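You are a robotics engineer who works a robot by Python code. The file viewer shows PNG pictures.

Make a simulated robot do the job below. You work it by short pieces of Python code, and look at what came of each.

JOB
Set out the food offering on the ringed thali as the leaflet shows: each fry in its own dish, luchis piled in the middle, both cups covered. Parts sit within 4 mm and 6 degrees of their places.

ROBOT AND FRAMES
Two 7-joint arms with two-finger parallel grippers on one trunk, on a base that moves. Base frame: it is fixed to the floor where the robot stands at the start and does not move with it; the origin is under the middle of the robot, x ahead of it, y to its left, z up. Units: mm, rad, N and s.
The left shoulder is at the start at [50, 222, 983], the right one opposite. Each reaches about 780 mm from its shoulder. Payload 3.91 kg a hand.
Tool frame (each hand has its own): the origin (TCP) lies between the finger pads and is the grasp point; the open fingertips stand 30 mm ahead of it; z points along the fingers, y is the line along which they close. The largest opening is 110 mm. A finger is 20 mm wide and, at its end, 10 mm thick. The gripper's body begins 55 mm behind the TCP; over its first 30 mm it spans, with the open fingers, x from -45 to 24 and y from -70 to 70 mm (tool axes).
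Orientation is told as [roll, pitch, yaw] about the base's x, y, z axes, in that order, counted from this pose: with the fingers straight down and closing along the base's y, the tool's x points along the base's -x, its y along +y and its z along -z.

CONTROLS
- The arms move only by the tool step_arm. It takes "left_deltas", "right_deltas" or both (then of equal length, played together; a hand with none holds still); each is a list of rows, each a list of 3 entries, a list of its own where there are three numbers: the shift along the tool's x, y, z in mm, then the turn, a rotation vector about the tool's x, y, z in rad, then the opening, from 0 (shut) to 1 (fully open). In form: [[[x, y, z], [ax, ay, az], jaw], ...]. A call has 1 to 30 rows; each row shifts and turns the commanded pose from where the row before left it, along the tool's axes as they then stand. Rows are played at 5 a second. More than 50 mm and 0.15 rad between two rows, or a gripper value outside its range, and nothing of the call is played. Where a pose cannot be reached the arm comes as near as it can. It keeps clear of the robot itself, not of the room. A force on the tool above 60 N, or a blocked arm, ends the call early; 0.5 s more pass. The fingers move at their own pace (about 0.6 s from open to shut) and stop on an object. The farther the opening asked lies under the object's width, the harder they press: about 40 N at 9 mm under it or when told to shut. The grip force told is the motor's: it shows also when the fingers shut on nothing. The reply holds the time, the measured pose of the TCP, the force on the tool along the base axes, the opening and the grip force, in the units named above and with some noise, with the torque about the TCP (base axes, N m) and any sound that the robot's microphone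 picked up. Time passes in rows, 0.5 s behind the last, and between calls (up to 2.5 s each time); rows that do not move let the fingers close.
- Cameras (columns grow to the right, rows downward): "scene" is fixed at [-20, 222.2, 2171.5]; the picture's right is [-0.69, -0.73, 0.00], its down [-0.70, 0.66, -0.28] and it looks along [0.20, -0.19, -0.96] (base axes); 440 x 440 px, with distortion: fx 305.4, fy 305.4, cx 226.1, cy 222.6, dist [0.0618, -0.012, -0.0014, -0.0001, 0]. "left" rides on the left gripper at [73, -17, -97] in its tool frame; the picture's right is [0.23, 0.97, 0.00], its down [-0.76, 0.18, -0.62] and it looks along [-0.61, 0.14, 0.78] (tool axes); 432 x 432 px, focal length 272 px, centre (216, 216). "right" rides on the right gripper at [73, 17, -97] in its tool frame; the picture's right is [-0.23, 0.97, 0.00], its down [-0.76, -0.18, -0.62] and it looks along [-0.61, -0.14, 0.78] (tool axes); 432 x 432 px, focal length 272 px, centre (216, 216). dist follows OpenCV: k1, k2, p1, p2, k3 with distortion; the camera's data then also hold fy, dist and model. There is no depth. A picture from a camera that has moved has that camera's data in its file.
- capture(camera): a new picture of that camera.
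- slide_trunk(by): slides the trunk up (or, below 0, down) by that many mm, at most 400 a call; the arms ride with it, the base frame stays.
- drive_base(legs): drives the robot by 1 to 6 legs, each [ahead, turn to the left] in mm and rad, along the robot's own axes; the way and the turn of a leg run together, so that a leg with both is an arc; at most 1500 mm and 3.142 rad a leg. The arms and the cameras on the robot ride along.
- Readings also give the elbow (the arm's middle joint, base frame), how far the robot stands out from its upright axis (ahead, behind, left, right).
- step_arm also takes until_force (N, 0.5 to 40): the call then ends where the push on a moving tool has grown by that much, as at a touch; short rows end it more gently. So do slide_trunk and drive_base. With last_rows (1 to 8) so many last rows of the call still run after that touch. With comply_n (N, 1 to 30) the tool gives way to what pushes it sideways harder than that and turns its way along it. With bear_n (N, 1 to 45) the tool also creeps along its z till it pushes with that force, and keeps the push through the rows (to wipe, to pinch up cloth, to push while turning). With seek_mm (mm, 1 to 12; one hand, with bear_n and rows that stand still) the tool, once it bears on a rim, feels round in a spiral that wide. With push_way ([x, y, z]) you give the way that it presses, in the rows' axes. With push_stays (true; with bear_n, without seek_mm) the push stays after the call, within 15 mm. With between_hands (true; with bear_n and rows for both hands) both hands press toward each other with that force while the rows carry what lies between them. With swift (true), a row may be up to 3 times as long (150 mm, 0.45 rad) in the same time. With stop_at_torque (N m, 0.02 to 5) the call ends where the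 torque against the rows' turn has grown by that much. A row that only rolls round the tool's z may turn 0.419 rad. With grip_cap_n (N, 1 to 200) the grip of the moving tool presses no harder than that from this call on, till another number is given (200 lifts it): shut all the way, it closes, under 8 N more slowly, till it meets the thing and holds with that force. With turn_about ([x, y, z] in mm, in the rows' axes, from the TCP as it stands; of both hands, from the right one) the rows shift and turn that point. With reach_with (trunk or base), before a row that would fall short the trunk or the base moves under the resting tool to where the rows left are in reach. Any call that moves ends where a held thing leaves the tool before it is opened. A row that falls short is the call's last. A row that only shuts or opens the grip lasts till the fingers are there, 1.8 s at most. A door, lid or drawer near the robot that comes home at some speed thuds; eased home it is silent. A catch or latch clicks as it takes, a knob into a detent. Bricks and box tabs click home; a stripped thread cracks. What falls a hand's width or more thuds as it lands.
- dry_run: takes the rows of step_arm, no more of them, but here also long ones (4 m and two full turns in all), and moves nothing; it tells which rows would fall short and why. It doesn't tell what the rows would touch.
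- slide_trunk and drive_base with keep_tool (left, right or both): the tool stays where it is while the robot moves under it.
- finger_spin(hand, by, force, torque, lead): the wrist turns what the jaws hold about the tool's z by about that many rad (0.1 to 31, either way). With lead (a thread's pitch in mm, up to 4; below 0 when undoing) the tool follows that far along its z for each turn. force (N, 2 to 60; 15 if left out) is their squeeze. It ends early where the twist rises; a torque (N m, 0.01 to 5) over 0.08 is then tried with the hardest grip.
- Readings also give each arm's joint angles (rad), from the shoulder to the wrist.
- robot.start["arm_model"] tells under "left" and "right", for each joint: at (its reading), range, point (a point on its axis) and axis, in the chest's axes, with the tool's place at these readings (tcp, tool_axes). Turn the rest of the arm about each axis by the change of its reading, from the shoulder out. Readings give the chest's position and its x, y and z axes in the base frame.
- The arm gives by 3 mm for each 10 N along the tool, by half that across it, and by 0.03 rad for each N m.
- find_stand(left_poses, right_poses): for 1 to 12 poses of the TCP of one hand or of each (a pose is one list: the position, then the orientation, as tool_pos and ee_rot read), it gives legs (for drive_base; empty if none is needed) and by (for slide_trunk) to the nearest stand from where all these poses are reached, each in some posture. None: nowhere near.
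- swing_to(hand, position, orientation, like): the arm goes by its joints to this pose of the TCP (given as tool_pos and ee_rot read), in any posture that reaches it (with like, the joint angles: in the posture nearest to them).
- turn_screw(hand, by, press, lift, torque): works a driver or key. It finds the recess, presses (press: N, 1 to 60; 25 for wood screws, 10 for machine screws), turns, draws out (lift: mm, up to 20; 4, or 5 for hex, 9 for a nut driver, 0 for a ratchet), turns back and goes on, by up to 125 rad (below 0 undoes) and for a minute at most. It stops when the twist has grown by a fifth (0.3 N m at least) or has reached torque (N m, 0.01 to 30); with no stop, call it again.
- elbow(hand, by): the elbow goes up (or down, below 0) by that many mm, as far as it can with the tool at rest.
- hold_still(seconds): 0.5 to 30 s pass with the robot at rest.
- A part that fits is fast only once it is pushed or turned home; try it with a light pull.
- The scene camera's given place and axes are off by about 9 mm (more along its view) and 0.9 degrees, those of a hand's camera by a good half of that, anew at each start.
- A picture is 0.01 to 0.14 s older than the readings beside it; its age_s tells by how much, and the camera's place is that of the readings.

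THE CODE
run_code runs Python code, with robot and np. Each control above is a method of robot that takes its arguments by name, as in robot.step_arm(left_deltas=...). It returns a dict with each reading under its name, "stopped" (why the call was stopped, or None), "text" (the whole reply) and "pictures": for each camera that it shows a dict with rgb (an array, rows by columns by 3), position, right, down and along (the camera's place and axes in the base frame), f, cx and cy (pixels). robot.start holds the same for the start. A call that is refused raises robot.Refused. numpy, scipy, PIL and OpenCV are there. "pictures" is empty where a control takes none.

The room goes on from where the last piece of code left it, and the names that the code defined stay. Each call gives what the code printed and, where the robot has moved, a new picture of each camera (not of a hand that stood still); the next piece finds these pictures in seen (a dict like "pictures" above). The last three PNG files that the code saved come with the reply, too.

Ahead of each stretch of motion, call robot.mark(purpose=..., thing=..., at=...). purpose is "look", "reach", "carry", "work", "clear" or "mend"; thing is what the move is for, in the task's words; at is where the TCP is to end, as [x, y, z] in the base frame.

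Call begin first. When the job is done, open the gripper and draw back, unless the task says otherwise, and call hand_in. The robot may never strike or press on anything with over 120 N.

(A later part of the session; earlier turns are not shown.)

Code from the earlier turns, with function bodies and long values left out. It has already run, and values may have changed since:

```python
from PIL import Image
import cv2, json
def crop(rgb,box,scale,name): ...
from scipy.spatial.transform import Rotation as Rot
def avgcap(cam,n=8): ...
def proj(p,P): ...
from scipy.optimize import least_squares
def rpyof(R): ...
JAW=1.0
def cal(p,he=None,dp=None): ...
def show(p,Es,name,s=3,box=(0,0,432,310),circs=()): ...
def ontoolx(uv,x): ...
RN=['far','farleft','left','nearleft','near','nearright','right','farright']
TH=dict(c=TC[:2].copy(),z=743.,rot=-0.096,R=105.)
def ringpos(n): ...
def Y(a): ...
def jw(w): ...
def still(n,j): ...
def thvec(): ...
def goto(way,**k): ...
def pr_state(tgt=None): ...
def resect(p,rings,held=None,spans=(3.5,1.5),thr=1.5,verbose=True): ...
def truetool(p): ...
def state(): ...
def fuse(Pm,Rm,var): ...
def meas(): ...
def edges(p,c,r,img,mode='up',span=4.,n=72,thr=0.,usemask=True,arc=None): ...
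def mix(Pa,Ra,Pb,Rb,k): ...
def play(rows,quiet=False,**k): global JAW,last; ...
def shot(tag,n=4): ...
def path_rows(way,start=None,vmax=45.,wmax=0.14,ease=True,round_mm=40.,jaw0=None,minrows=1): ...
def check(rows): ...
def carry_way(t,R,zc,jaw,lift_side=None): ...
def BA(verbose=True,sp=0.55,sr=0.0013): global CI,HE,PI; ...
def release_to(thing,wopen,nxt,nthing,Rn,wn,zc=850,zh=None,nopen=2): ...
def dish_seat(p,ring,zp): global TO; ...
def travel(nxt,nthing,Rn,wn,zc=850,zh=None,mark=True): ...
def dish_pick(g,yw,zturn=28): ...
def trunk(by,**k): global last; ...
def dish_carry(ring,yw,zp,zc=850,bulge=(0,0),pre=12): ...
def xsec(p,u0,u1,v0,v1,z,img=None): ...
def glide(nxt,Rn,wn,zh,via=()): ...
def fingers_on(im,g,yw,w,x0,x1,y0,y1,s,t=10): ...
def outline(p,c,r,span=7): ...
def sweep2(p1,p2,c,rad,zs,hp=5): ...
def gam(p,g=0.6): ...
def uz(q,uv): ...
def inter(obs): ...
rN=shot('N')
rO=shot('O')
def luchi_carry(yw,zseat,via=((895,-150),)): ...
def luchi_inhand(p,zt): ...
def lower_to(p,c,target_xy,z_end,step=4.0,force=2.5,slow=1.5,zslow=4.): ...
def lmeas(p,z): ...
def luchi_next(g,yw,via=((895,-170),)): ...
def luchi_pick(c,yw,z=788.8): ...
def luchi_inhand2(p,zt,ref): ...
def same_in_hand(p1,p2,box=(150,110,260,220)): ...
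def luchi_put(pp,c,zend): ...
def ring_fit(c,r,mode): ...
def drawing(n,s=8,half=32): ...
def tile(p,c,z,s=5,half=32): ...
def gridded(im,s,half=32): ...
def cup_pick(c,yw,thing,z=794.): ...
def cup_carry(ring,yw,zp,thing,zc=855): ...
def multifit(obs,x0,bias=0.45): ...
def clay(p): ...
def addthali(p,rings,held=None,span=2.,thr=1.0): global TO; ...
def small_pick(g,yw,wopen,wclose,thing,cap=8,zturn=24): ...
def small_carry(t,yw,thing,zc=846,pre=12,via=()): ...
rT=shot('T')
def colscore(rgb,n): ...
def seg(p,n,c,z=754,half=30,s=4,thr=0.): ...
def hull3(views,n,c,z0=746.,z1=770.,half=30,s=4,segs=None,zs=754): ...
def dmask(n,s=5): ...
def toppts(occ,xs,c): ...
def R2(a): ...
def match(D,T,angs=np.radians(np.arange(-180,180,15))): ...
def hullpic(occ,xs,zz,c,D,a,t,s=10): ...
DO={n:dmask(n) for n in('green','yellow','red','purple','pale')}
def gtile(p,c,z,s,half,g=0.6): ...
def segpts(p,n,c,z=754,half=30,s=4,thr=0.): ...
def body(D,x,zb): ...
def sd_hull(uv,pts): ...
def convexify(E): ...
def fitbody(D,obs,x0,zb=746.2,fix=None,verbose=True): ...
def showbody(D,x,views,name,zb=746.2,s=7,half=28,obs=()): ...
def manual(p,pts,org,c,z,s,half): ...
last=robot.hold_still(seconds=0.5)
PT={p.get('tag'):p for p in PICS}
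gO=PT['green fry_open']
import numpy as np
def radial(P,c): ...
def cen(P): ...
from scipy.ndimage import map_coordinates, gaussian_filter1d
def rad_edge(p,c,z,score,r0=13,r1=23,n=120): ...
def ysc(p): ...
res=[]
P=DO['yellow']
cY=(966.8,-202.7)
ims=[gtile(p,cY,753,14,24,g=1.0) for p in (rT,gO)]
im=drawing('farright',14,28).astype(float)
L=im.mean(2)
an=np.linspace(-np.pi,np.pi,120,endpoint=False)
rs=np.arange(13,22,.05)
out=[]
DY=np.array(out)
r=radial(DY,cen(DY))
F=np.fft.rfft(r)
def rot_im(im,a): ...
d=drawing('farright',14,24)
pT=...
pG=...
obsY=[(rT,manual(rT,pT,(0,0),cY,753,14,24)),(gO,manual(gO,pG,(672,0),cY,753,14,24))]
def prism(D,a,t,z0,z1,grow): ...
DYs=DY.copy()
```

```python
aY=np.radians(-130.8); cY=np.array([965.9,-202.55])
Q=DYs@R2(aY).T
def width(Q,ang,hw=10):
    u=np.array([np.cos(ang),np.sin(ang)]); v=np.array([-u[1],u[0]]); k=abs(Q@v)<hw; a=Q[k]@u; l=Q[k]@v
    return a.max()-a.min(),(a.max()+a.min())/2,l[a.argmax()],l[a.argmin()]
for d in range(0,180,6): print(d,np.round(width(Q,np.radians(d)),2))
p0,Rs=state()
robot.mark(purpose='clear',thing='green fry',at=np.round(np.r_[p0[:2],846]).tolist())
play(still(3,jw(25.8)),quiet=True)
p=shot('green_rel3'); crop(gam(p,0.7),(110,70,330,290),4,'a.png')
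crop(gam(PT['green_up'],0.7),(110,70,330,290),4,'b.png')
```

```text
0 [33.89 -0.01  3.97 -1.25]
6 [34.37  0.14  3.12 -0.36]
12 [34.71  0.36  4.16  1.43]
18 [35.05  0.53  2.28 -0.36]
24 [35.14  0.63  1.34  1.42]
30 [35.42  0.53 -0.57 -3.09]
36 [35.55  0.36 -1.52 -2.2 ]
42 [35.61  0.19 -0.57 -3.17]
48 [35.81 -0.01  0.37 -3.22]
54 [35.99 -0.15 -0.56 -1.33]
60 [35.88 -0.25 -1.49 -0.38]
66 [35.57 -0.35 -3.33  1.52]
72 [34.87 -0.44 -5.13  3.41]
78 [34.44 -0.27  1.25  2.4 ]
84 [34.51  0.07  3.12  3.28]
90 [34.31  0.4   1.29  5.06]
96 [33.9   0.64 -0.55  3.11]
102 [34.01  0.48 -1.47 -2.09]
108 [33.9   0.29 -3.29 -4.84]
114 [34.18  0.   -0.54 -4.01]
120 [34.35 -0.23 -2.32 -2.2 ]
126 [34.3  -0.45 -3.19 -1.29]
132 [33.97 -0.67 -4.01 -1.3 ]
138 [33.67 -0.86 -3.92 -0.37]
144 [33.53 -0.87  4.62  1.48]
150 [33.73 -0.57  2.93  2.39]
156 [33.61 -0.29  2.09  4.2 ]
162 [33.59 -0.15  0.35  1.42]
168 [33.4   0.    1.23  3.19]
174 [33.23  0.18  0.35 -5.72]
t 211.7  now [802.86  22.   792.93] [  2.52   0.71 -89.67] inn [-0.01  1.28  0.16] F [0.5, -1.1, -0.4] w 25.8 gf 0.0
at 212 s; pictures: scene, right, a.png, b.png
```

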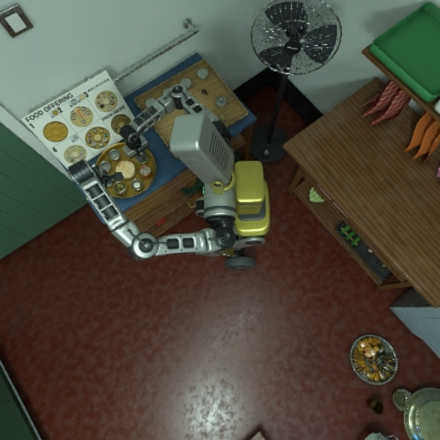

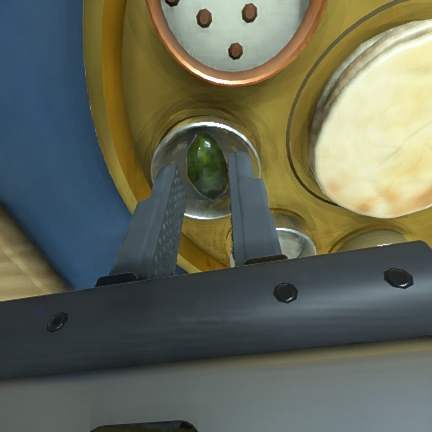

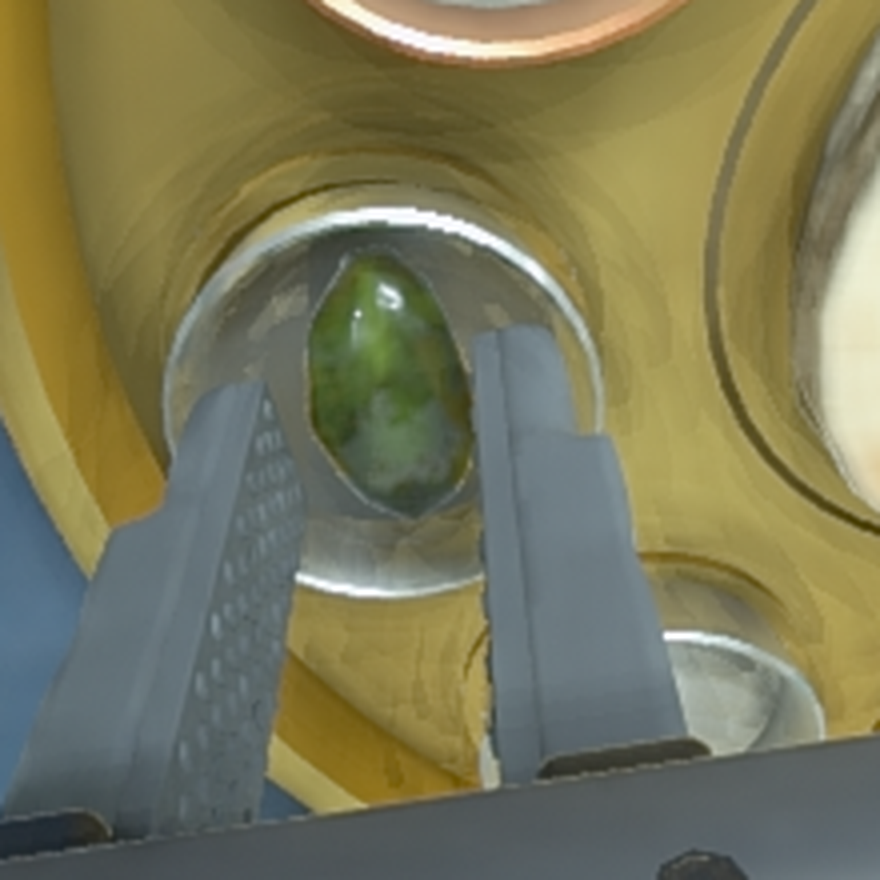

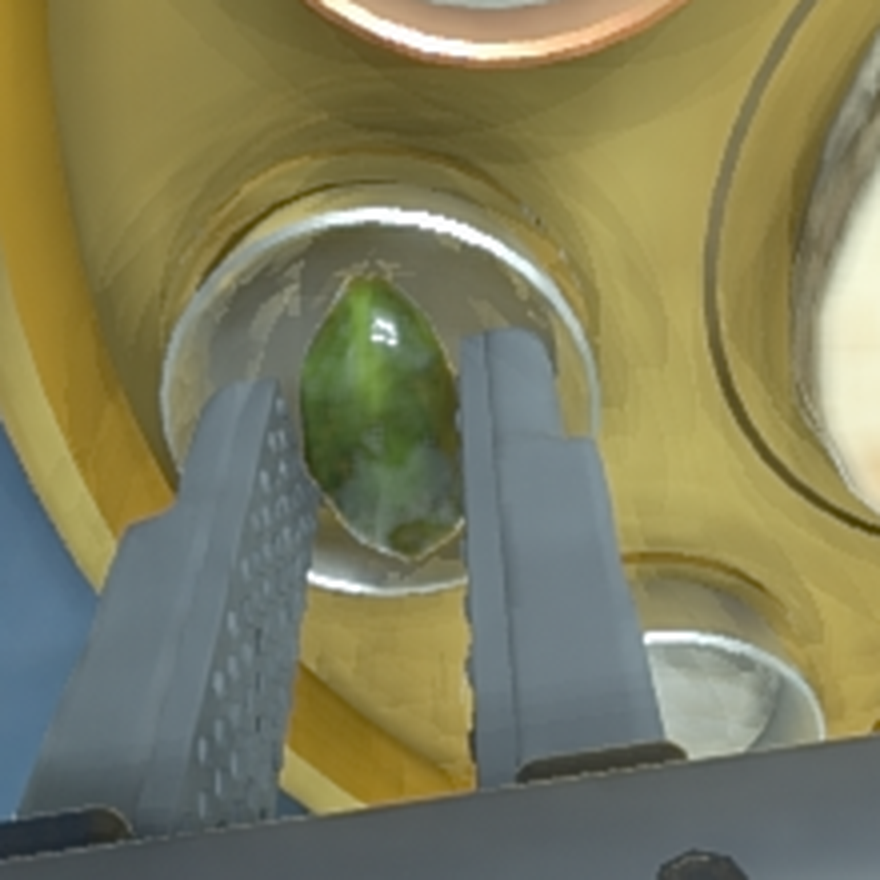

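```python
pG3=p; Es=resect(pG3,RN+['ctr'])
cR=np.array([803.6,20.3])
im=gtile(pG3,cR,755,12,32)
im=np.ascontiguousarray(im)
for x,y in DO['green']: cv2.circle(im,(int((32-y)*12),int((32-x)*12)),1,(255,0,0),-1)
Image.fromarray(im).save('a.png')
E=segpts(pG3,'green',cR); print(len(E))
x=fitbody(DO['green'],[(pG3,E)],[0,803.6,20.3,5,14,-0.3],zb=748)
showbody(DO['green'],x,[pG3],'b.png',zb=748,s=12,obs=[(pG3,E)])
print(ringpos('right'))
```

```text
resect green_rel3 [('right', 'out', 21), ('ctr', 'c', 17)] dp [ 0.4  -0.97 -0.99] [-1.13 -0.17  1.86] cost 7.1
111
a 69.5 deg t [797.36  24.27] ze,zt,grow [23.89 14.    7.9 ] rms 1.82
[802.94  19.14 744.69]
at 212 s; pictures: a.png, b.png
```

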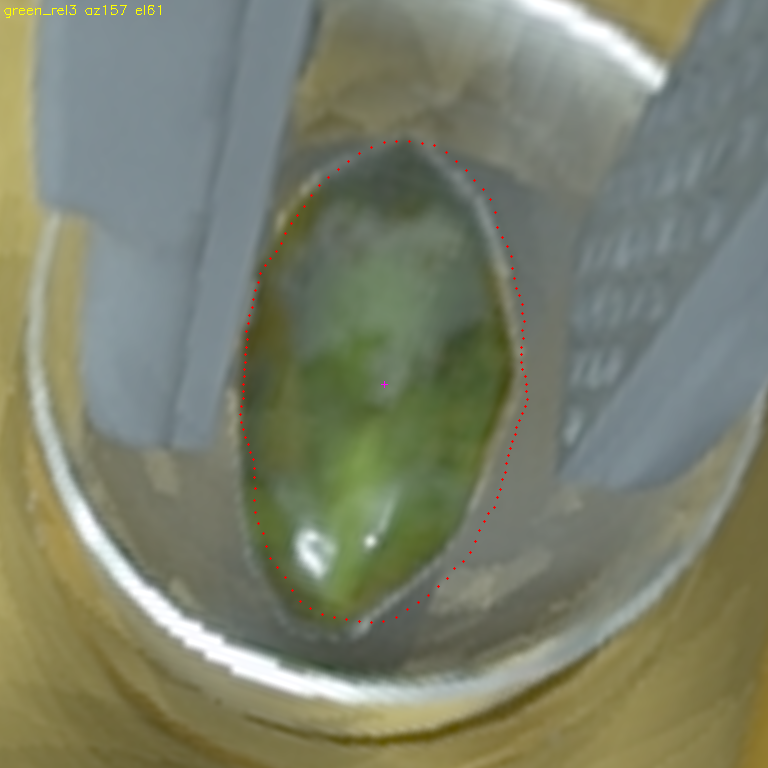

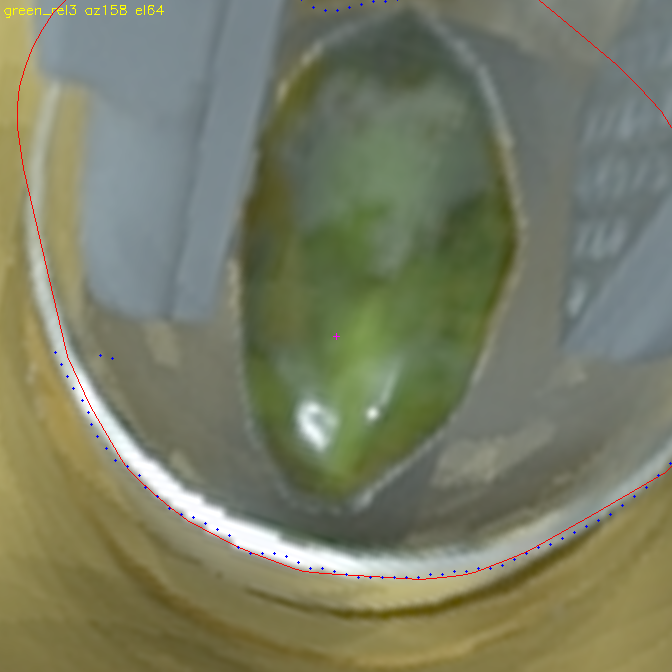

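```python
pts=[(410,143),(375,156),(340,175),(305,200),(280,238),(258,290),(245,350),(243,420),(246,490),(255,545),(275,595),(300,622),(330,631),(360,619),(400,592),(440,558),(465,515),(485,462),(503,412),(515,372),(510,320),(497,260),(478,208),(445,172)]
E=manual(pG3,pts,(0,0),cR,755,12,32)
x=fitbody(DO['green'],[(pG3,E)],[0,803.6,20.3,5,14,-0.3],zb=748)
showbody(DO['green'],x,[pG3],'b.png',zb=748,s=12,obs=[(pG3,E)])
cG=[v for k,v in globals().items() if k in('xG','xg')]; print(cG)
g=PT['green fry_grip']; c0=g['tool'][0]
ims=[gtile(q,c0[:2],754,8,28) for q in (rT,PT['green fry_open'],g)]+[gtile(PT['green_up'],cR,765,8,28),gtile(PT['green_low'],cR,765,8,28),gtile(pG3,cR,755,8,28)]
print(c0,rpyof(g['tool'][1]))
Image.fromarray(np.vstack([np.hstack(ims[:3]),np.hstack(ims[3:])])).save('a.png')
```

```text
a -2.0 deg t [804.47  20.85] ze,zt,grow [ 3.57 14.76 -0.49] rms 0.54
[array([  -0.98,  930.96, -256.22,    4.43,   14.45,   -0.08])]
[ 931.39 -256.34  778.44] [-0.   -0.   -1.09]
at 212 s; pictures: b.png, a.png
```

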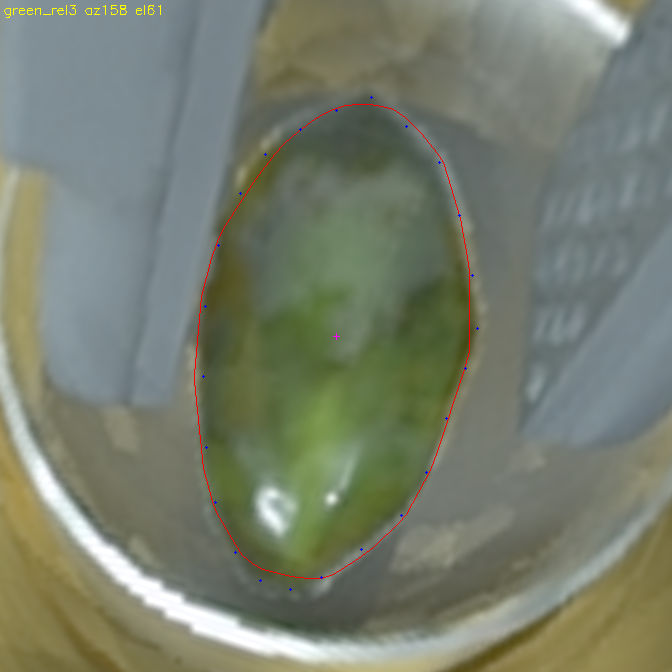

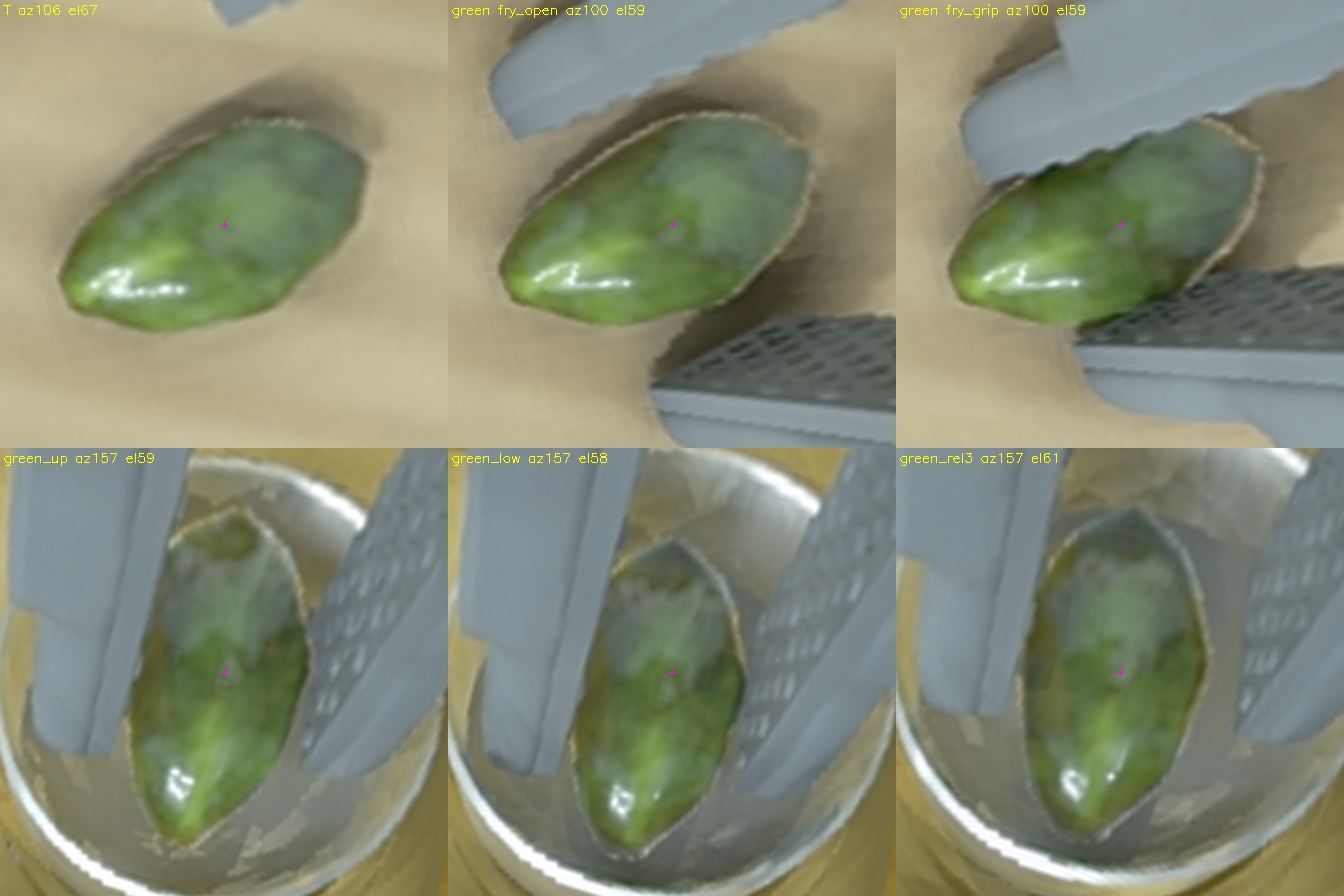

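```python
ywY=np.radians(-168); gY=np.array([965.8,-202.1,781.0])
p0,Rs=state(); y0=rpyof(Rs)[2]
way=[(np.r_[p0[:2],848],Rs,JAW),(np.array([835,-100,856.]),Y(y0+(ywY-y0)*0.42),jw(36)),(np.array([900,-185,854.]),Y(y0+(ywY-y0)*0.78),jw(46)),(np.r_[gY[:2],828],Y(ywY),jw(46))]
rows,ps=path_rows(way,round_mm=40,wmax=0.148); print(len(rows))
def check_all(rows):
    # long paths: merge rows for the dry run
    if len(rows)<=30: return check(rows)
    p,R=state(); P=[(p,R)]
    for d,w,j in rows: p=p+R@np.array(d); R=R@Rot.from_rotvec(w).as_matrix(); P.append((p,R))
    idx=np.unique(np.round(np.linspace(0,len(rows),31)).astype(int)); rr=[]
    for a,b in zip(idx[:-1],idx[1:]): rr.append([(P[a][1].T@(P[b][0]-P[a][0])).tolist(),Rot.from_matrix(P[a][1].T@P[b][1]).as_rotvec().tolist(),rows[b-1][2]])
    check(rr)
r2_,_=path_rows([(gY,Y(ywY),jw(46))],start=ps[-1],vmax=22)
check_all(rows+r2_)
robot.mark(purpose='reach',thing='yellow fry',at=np.round(gY).tolist())
play(rows); rU=shot('U')
im=np.ascontiguousarray(gtile(rU,cY,753,8,50,g=0.8)); fingers_on(im,gY,ywY,46,cY[0]-50,cY[0]+50,cY[1]-50,cY[1]+50,8)
for x,y in DYs@R2(aY).T: cv2.circle(im,(int((50-y)*8),int((50-x)*8)),1,(0,0,255),-1)
Image.fromarray(im).save('a.png')
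```

```text
24
t 216.8  now [ 965.51 -203.01  828.18] [    3.57    -0.39 -2935.73] inn [-0.49 -1.52  0.3 ] F [-0.4, 0.1, -0.1] w 45.3 gf 0.0
     q [1.073, 1.47, -1.087, 1.473, -1.621, 1.559, 0.627] elbow [755.2, -400.4, 1021.6] chest z 1036.9
at 217 s; pictures: scene, right, a.png
```

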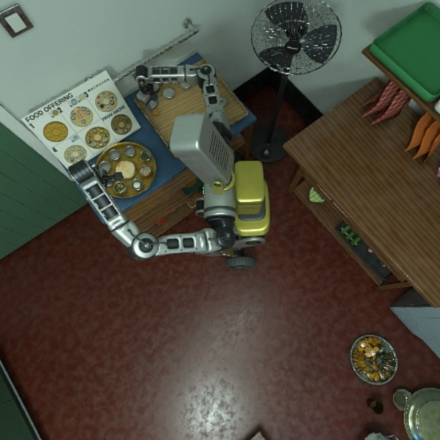

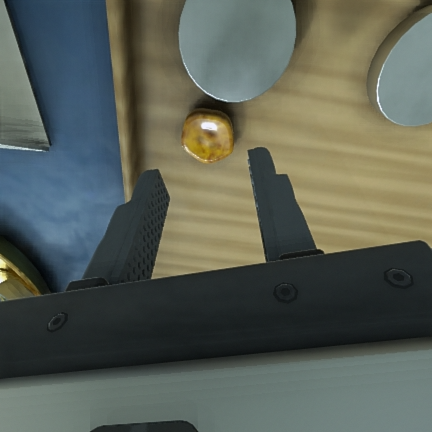

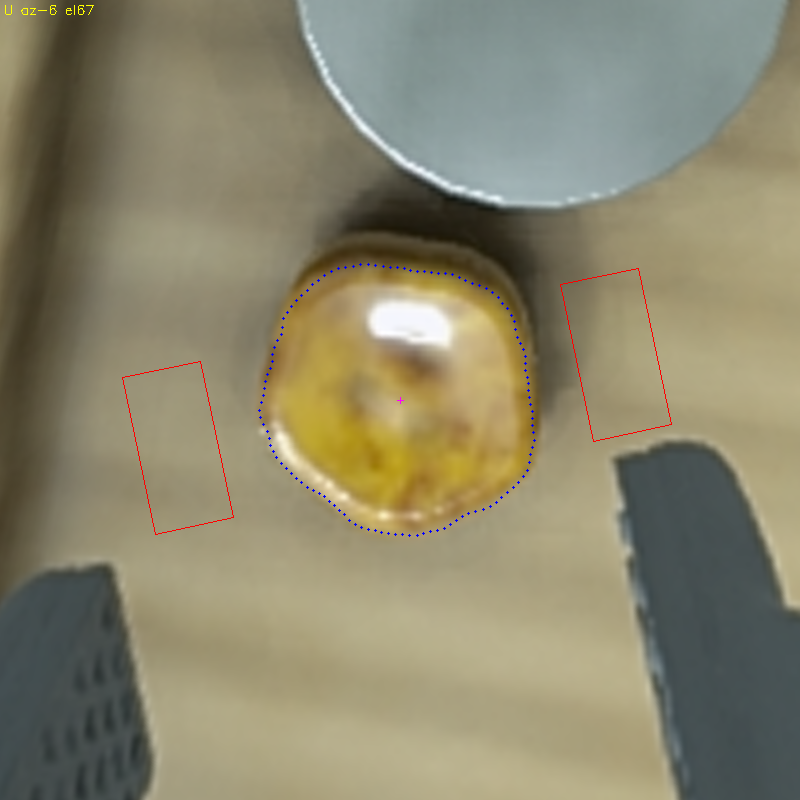

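```python
c_=(966.8,-202.7)
Image.fromarray(gtile(rU,c_,753,14,24,g=0.8)).save('a.png')
# feature parallax for the top height
for z in (754,756,758,760):
    pass
def hp(p,z):
    im=gtile(p,c_,z,5,14,g=0.8).astype(float); v=np.log(im[...,0]+5)-0*np.log(im[...,2]+5); return v
Image.fromarray(np.vstack([np.hstack([gtile(p,c_,z,8,22,g=0.8) for p in (rT,gO,rO,rU)]) for z in (754,757)])).save('b.png')
```

```text
at 217 s; pictures: a.png, b.png
```

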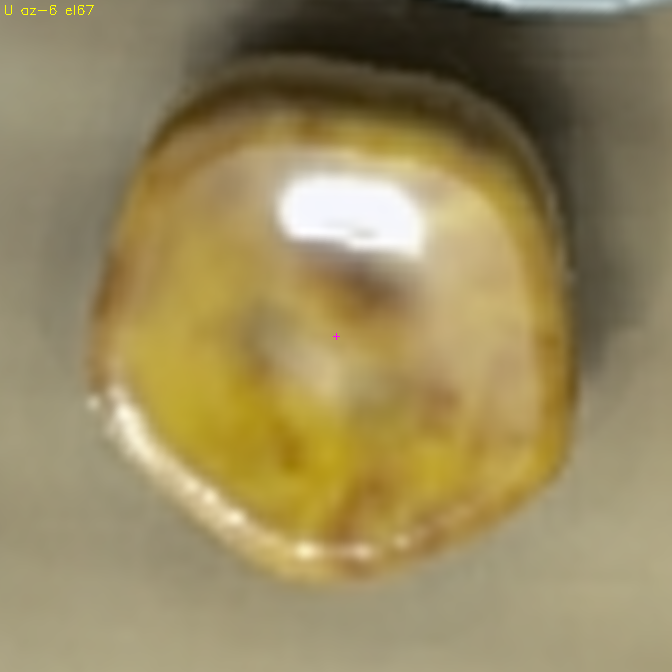

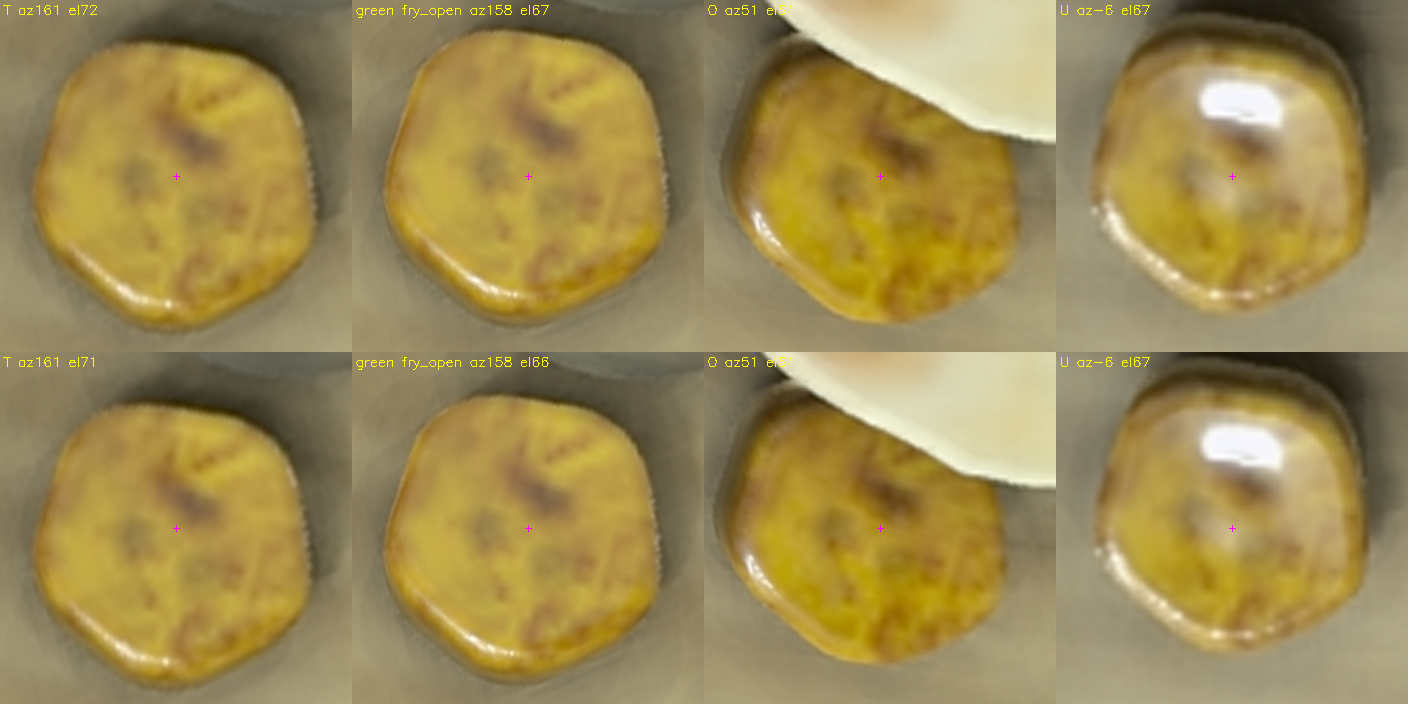

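```python
gY=np.array([966.8,-202.2,779.0]); tY=np.array([966.9,-202.85])
pYo,pYg=small_pick(gY,ywY,46,0,'yellow fry')
ims=[]
for q in (pYo,pYg):
    im=np.ascontiguousarray(gtile(q,tY,754,10,32,g=0.8))
    for x,y in DYs@R2(aY).T: cv2.circle(im,(int((32-y)*10),int((32-x)*10)),1,(0,0,255),-1)
    ims.append(im)
Image.fromarray(np.hstack(ims)).save('a.png')
```

```text
t 218.0  now [ 967.07 -201.96  779.43] [    3.82    -0.17 -2934.79] inn [0.45 0.39 0.71] F [0.3, -0.3, 0.3] w 45.3 gf 0.1
t 219.8  now [ 967.05 -201.87  779.44] [    4.46    -0.2  -2935.18] inn [0.23 0.39 0.44] F [-0.3, 1.0, 0.4] w 33.0 gf 8.4
at 220 s; pictures: scene, right, a.png
```

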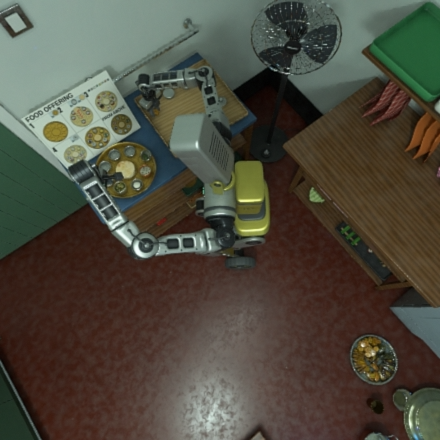

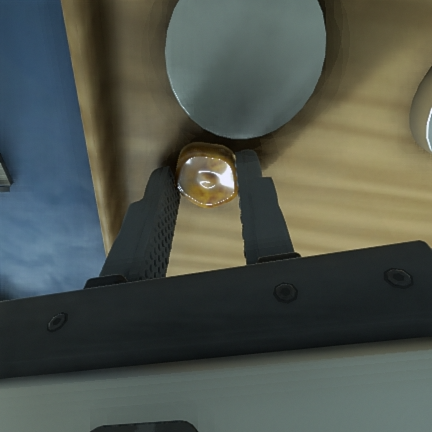

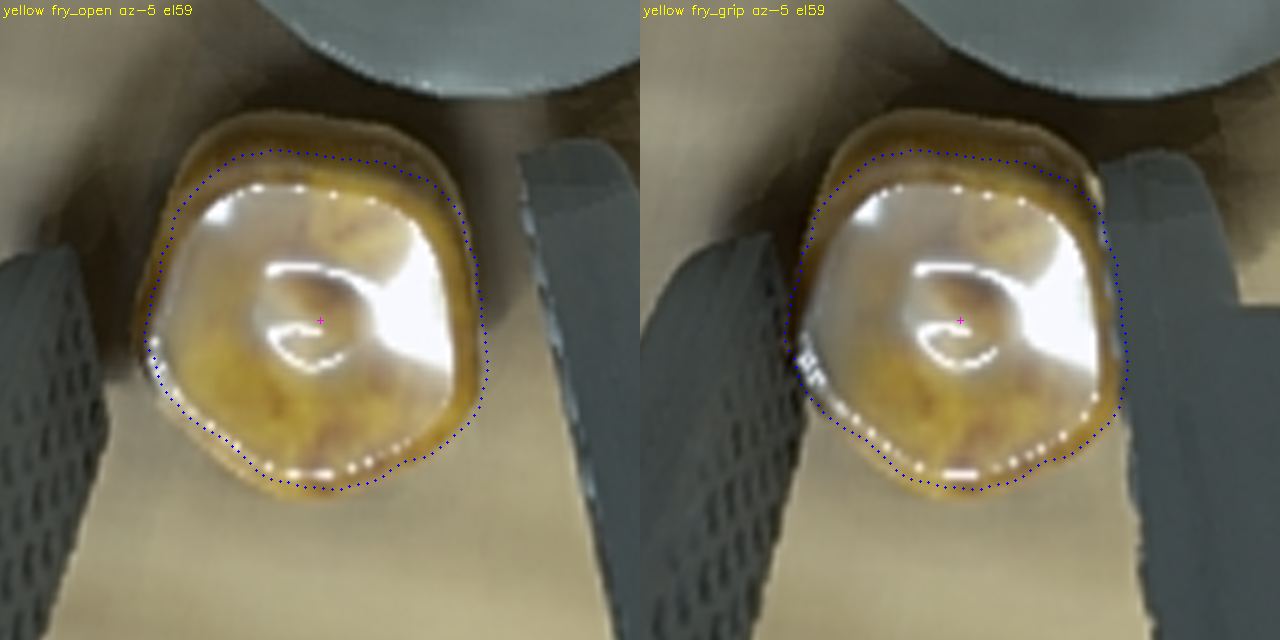

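```python
Pg,Rg=pYg['tool']; cYt=Rg.T@np.array([-0.55,-0.65,-28.]); ywT=rpyof(Rg)[2]-aY; print(cYt,ywT,ringpos('farright'))
tg=np.array([878.9,41.2])*0.6+ringpos('farright')[:2]*0.4
t=np.r_[tg-(Y(ywT)@cYt)[:2],794.5]
pYp,Es=small_carry(t,ywT,'yellow fry',zc=846,pre=10,via=[((885,-130),0.45)])
print(same_in_hand(pYg,pYp)); P,R=truetool(pYp); print(P,rpyof(R))
show(pYp,Es,'a.png',circs=[(np.r_[878.9,41.2,763.5],26.3)])
```

```text
[-0.67  0.4  28.  ] -0.652292870294656 [878.51  41.67 744.69]
t 224.6  now [877.68  40.97 804.42] [   1.59   -0.71 -652.42] inn [-0.49 -0.84 -0.13] F [1.1, 0.2, -0.1] w 33.0 gf 8.6
     q [1.255, 0.876, -1.234, 1.443, -1.784, 1.634, -1.126] elbow [797.6, -238.0, 978.9] chest z 1036.5
   resect yellow fry_pre [('far', 'out', 20), ('right', 'out', 23), ('farright', 'out', 21), ('ctr', 'c', 20)] dp [ 0.16 -0.26 -0.6 ] [-0.18 -0.04 -0.78] cost 6.5
(np.int64(1), np.int64(0), 0.22)
[877.79  40.66 803.83] [ 0.   -0.   -0.65]
at 225 s; pictures: scene, right, a.png
```

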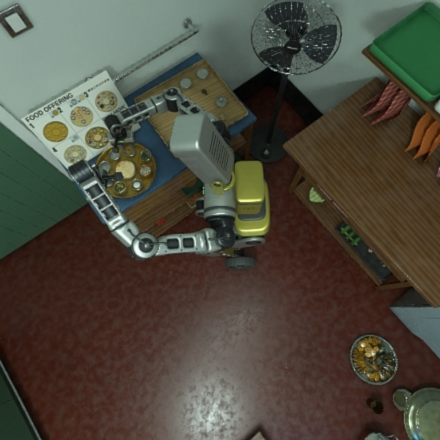

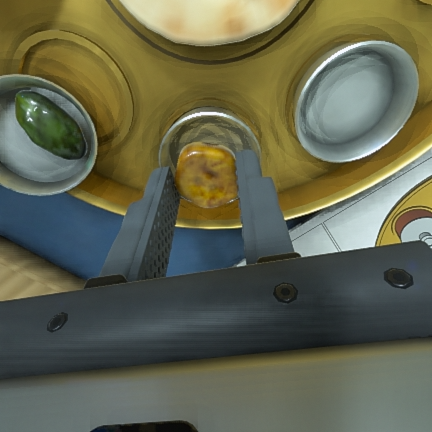

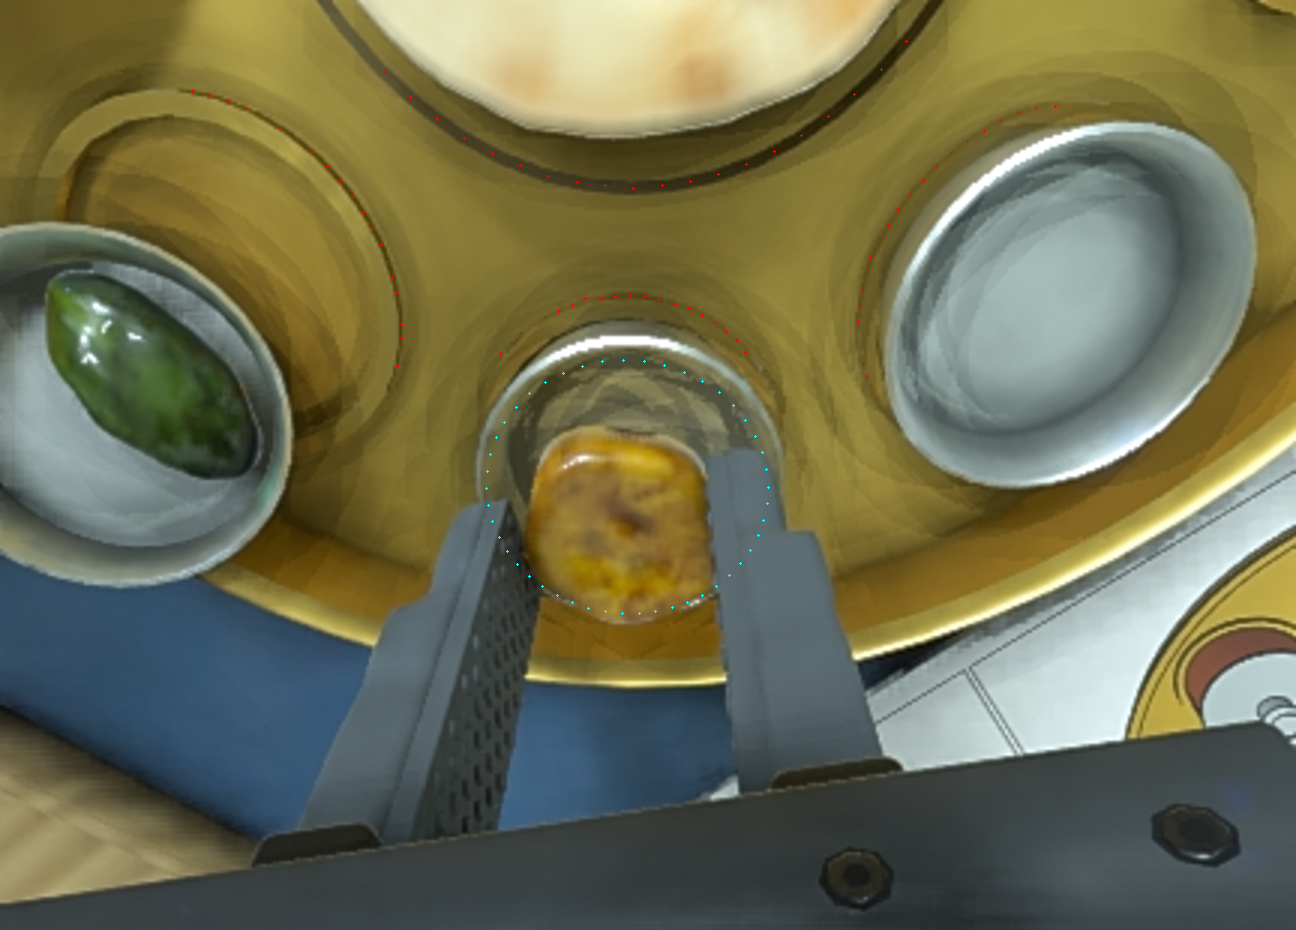

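```python
sc=avgcap('scene',6)
crop(sc['rgb'],(90,130,170,210),10,'a.png')
crop(gam(pYp,0.8),(0,20,150,210),6,'b.png')
crop(gam(rU,0.6),(0,200,100,320),6,'c.png')
print(last['text'])
print(TH)
```

```text
t: 224.6
left_tool_pos: [566.6, 261.2, 1122.2]
left_ee_rot: [0.001, 0.001, 0.836]
left_force: [0.0, 0.0, -0.5]
left_moment: [0.01, 0.02, -0.02]
left_width: 110.1
left_finger_force: 0.0
left_joint angles: [2.086, 0.241, -1.436, 1.121, -1.201, 2.002, -2.145]
left_elbow: [304.5, 281.7, 1183.4]
right_tool_pos: [877.3, 40.2, 803.9]
right_ee_rot: [0.002, -0.001, -0.653]
right_force: [1.1, 0.2, -0.1]
right_moment: [0.02, -0.01, 0.0]
right_width: 33.0
right_finger_force: 8.6
right_joint angles: [1.255, 0.876, -1.234, 1.443, -1.784, 1.634, -1.126]
right_elbow: [797.6, -238.0, 978.9]
right joints allow a turn about the tool's z of: [4.189, -1.745]
trunk travel left (down, up): [-280.0, 202.0]
robot x, y, heading: [308.9, -124.3, 0.838]
stands out: [563.0, 293.0, 341.0, 507.0]
chest position: [307.0, -126.6, 1036.5]
chest axes: [[0.6699, 0.7424, 0.0], [-0.7424, 0.6699, 0.0001], [0.0001, 0.0, 1.0]]
{'c': array([813.53, 121.63]), 'z': np.float64(744.6938675921789), 'rot': np.float64(-0.10296195602688328), 'R': np.float64(103.03478965628858), 'rin': np.float64(27.300426900986153), 'rout': np.float64(31.2258693253371), 'h': np.float64(1.5517295693546909), 'rc': np.float64(54.87644590642543)}
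at 225 s; pictures: a.png, b.png, c.png
```

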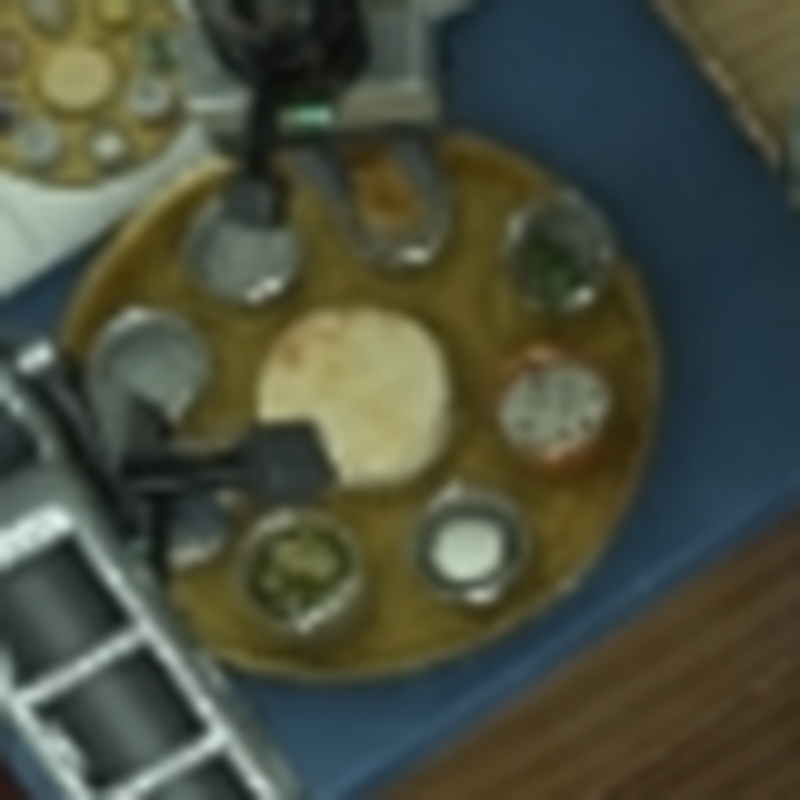

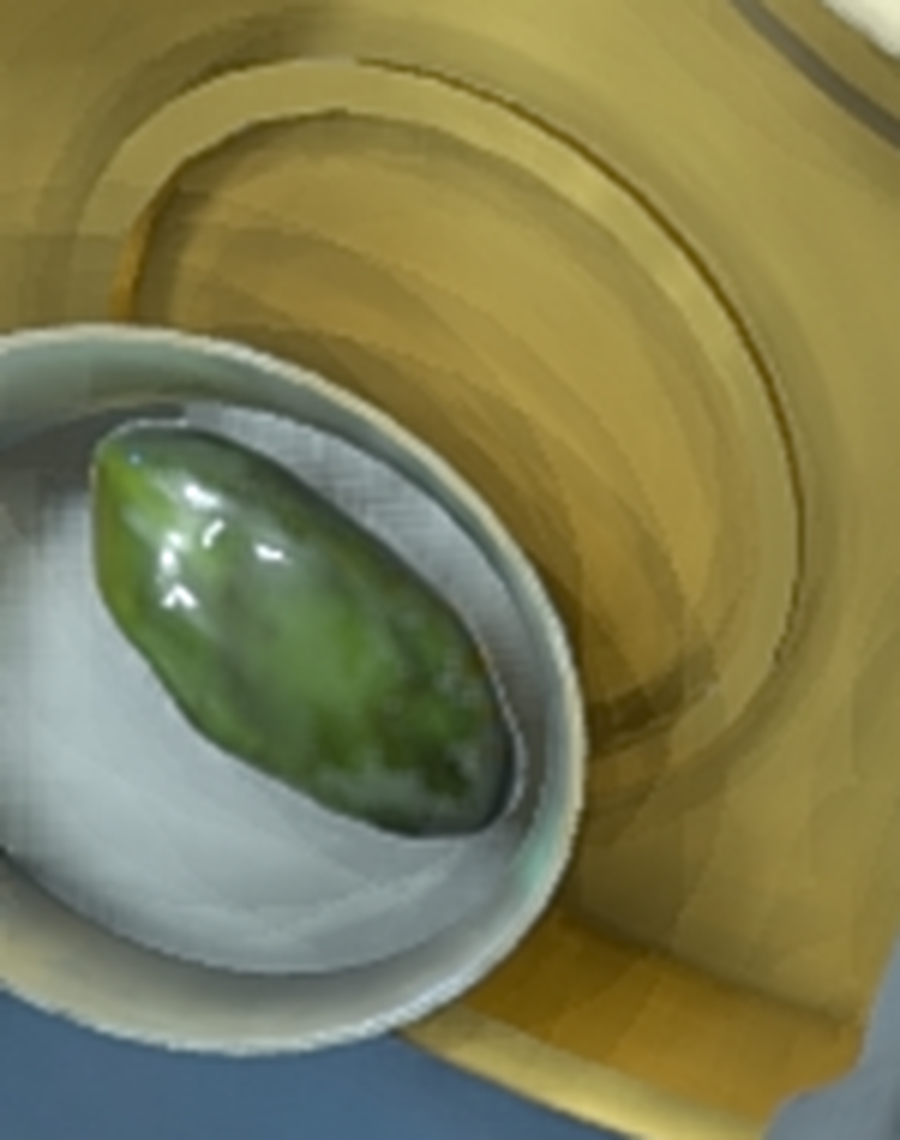

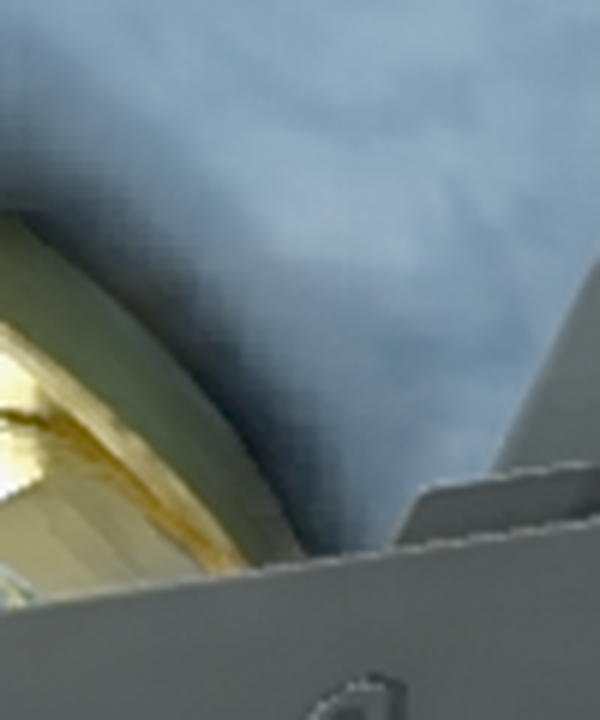

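```python
print(same_in_hand(pYg,pYp,box=(165,125,250,215)))
crop(np.hstack([gam(pYg,0.6)[120:230,150:270],gam(pYp,0.8)[120:230,150:270]]),(0,0,240,110),6,'b.png')
robot.mark(purpose='carry',thing='yellow fry',at=np.round(t).tolist())
lower_to(pYp,cYt,tg,794.6,force=2.0,zslow=3.)
pYl=shot('yellow_low'); Es=resect(pYl,['far','farright','ctr'],held=(24,12,38)); P,R=truetool(pYl); print(P,(P+R@cYt),tg)
show(pYl,Es,'a.png')
```

```text
(np.int64(0), np.int64(0), 0.27)
   off [-0.14 -0.8 ]
t 225.9  now [877.56  42.06 795.92] [   1.45   -1.03 -652.65] inn [-0.71 -0.01  1.13] F [0.0, -0.1, -0.6] w 33.0 gf 8.9
   resect yellow_low [('far', 'out', 19), ('farright', 'out', 18), ('ctr', 'c', 18)] dp [ 0.28 -0.21 -1.14] [-0.1  -0.04 -0.22] cost 6.3
[877.84  41.83 794.78] [878.66  41.75 766.78] [878.74  41.39]
at 226 s; pictures: scene, right, b.png, a.png
```

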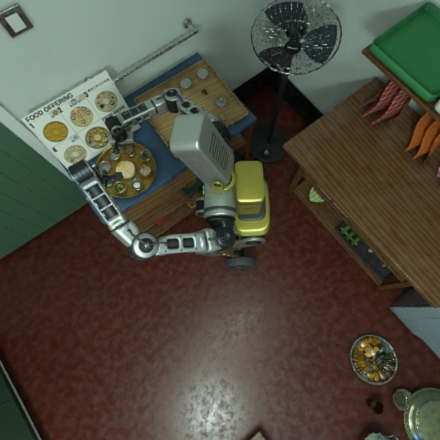

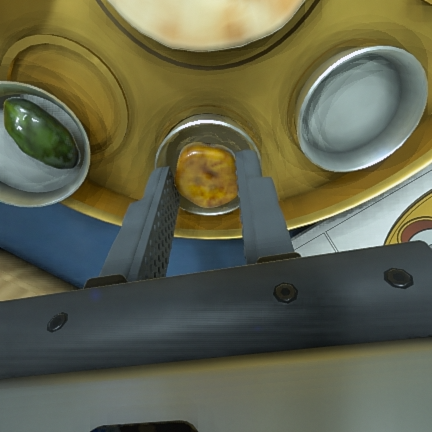

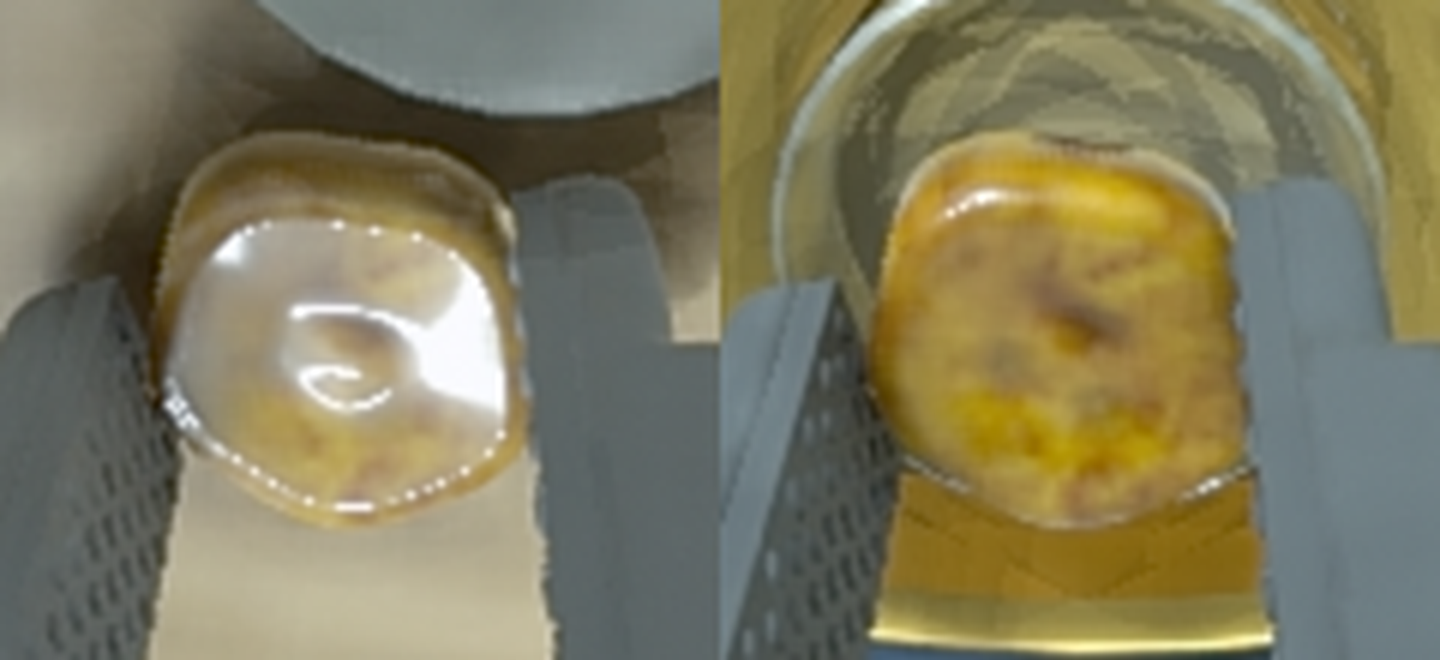

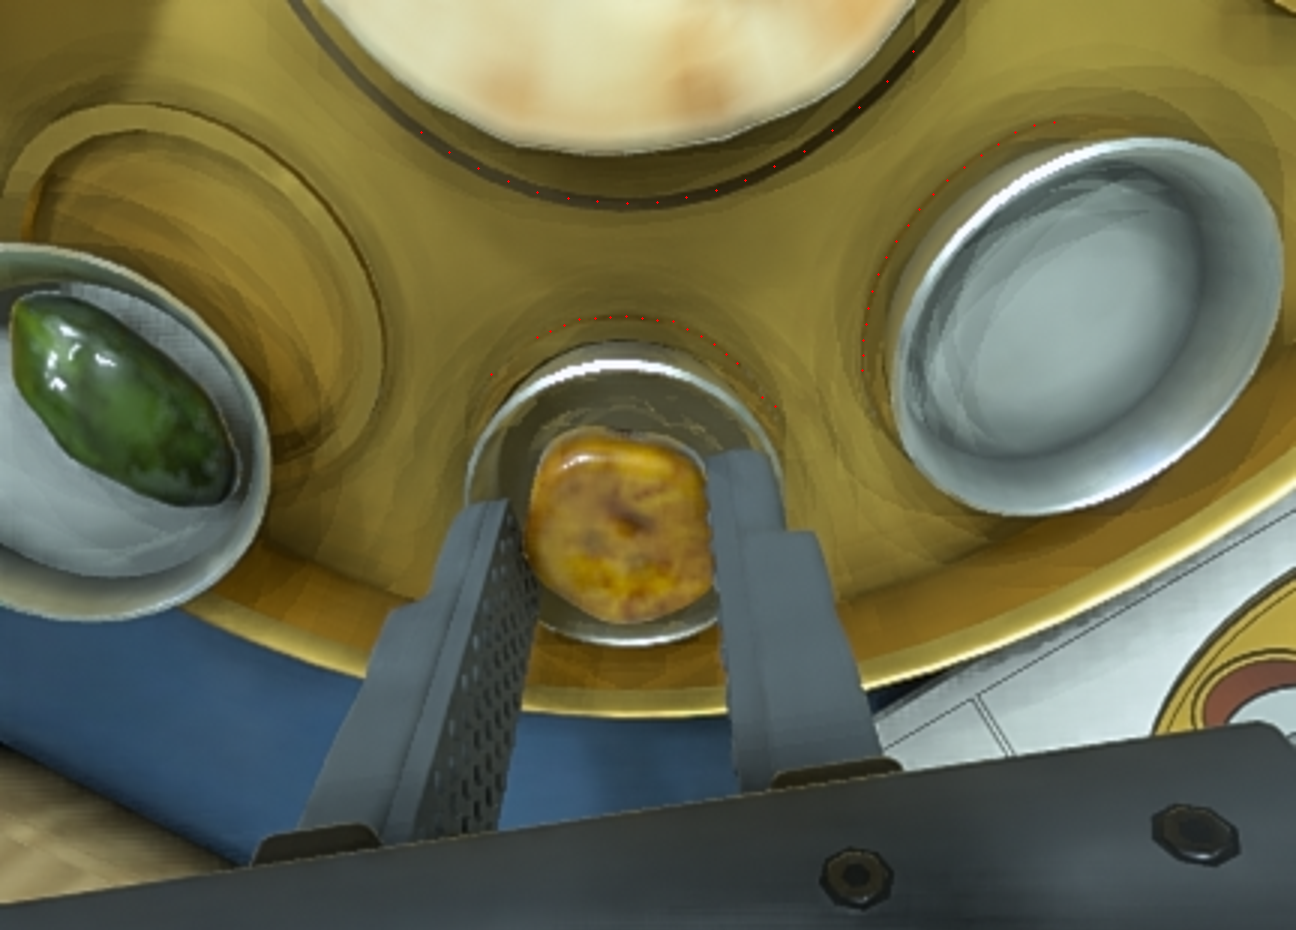

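```python
p0,Rs=state()
robot.mark(purpose='clear',thing='yellow fry',at=np.round(np.r_[p0[:2],830]).tolist())
play(still(2,jw(40)),quiet=True)
pYr=shot('yellow_rel'); Es=resect(pYr,['far','farright','ctr'],held=(24,12,38))
cF=np.array([878.9,41.2])
im=np.ascontiguousarray(gtile(pYr,cF,753,12,32,g=0.8))
for x,y in DYs: cv2.circle(im,(int((32-y)*12),int((32-x)*12)),1,(0,0,255),-1)
Image.fromarray(im).save('a.png')
crop(gam(pYp,0.8),(0,60,110,210),8,'b.png')
```

```text
t 226.7  now [877.49  42.06 796.  ] [   1.55   -1.46 -653.02] inn [-0.53 -0.01  0.8 ] F [-0.2, -0.5, 0.3] w 39.9 gf 0.0
   resect yellow_rel [('far', 'out', 19), ('farright', 'out', 18), ('ctr', 'c', 18)] dp [ 0.27 -0.23 -1.11] [-0.1  -0.05 -0.46] cost 5.3
at 227 s; pictures: scene, right, a.png, b.png
```

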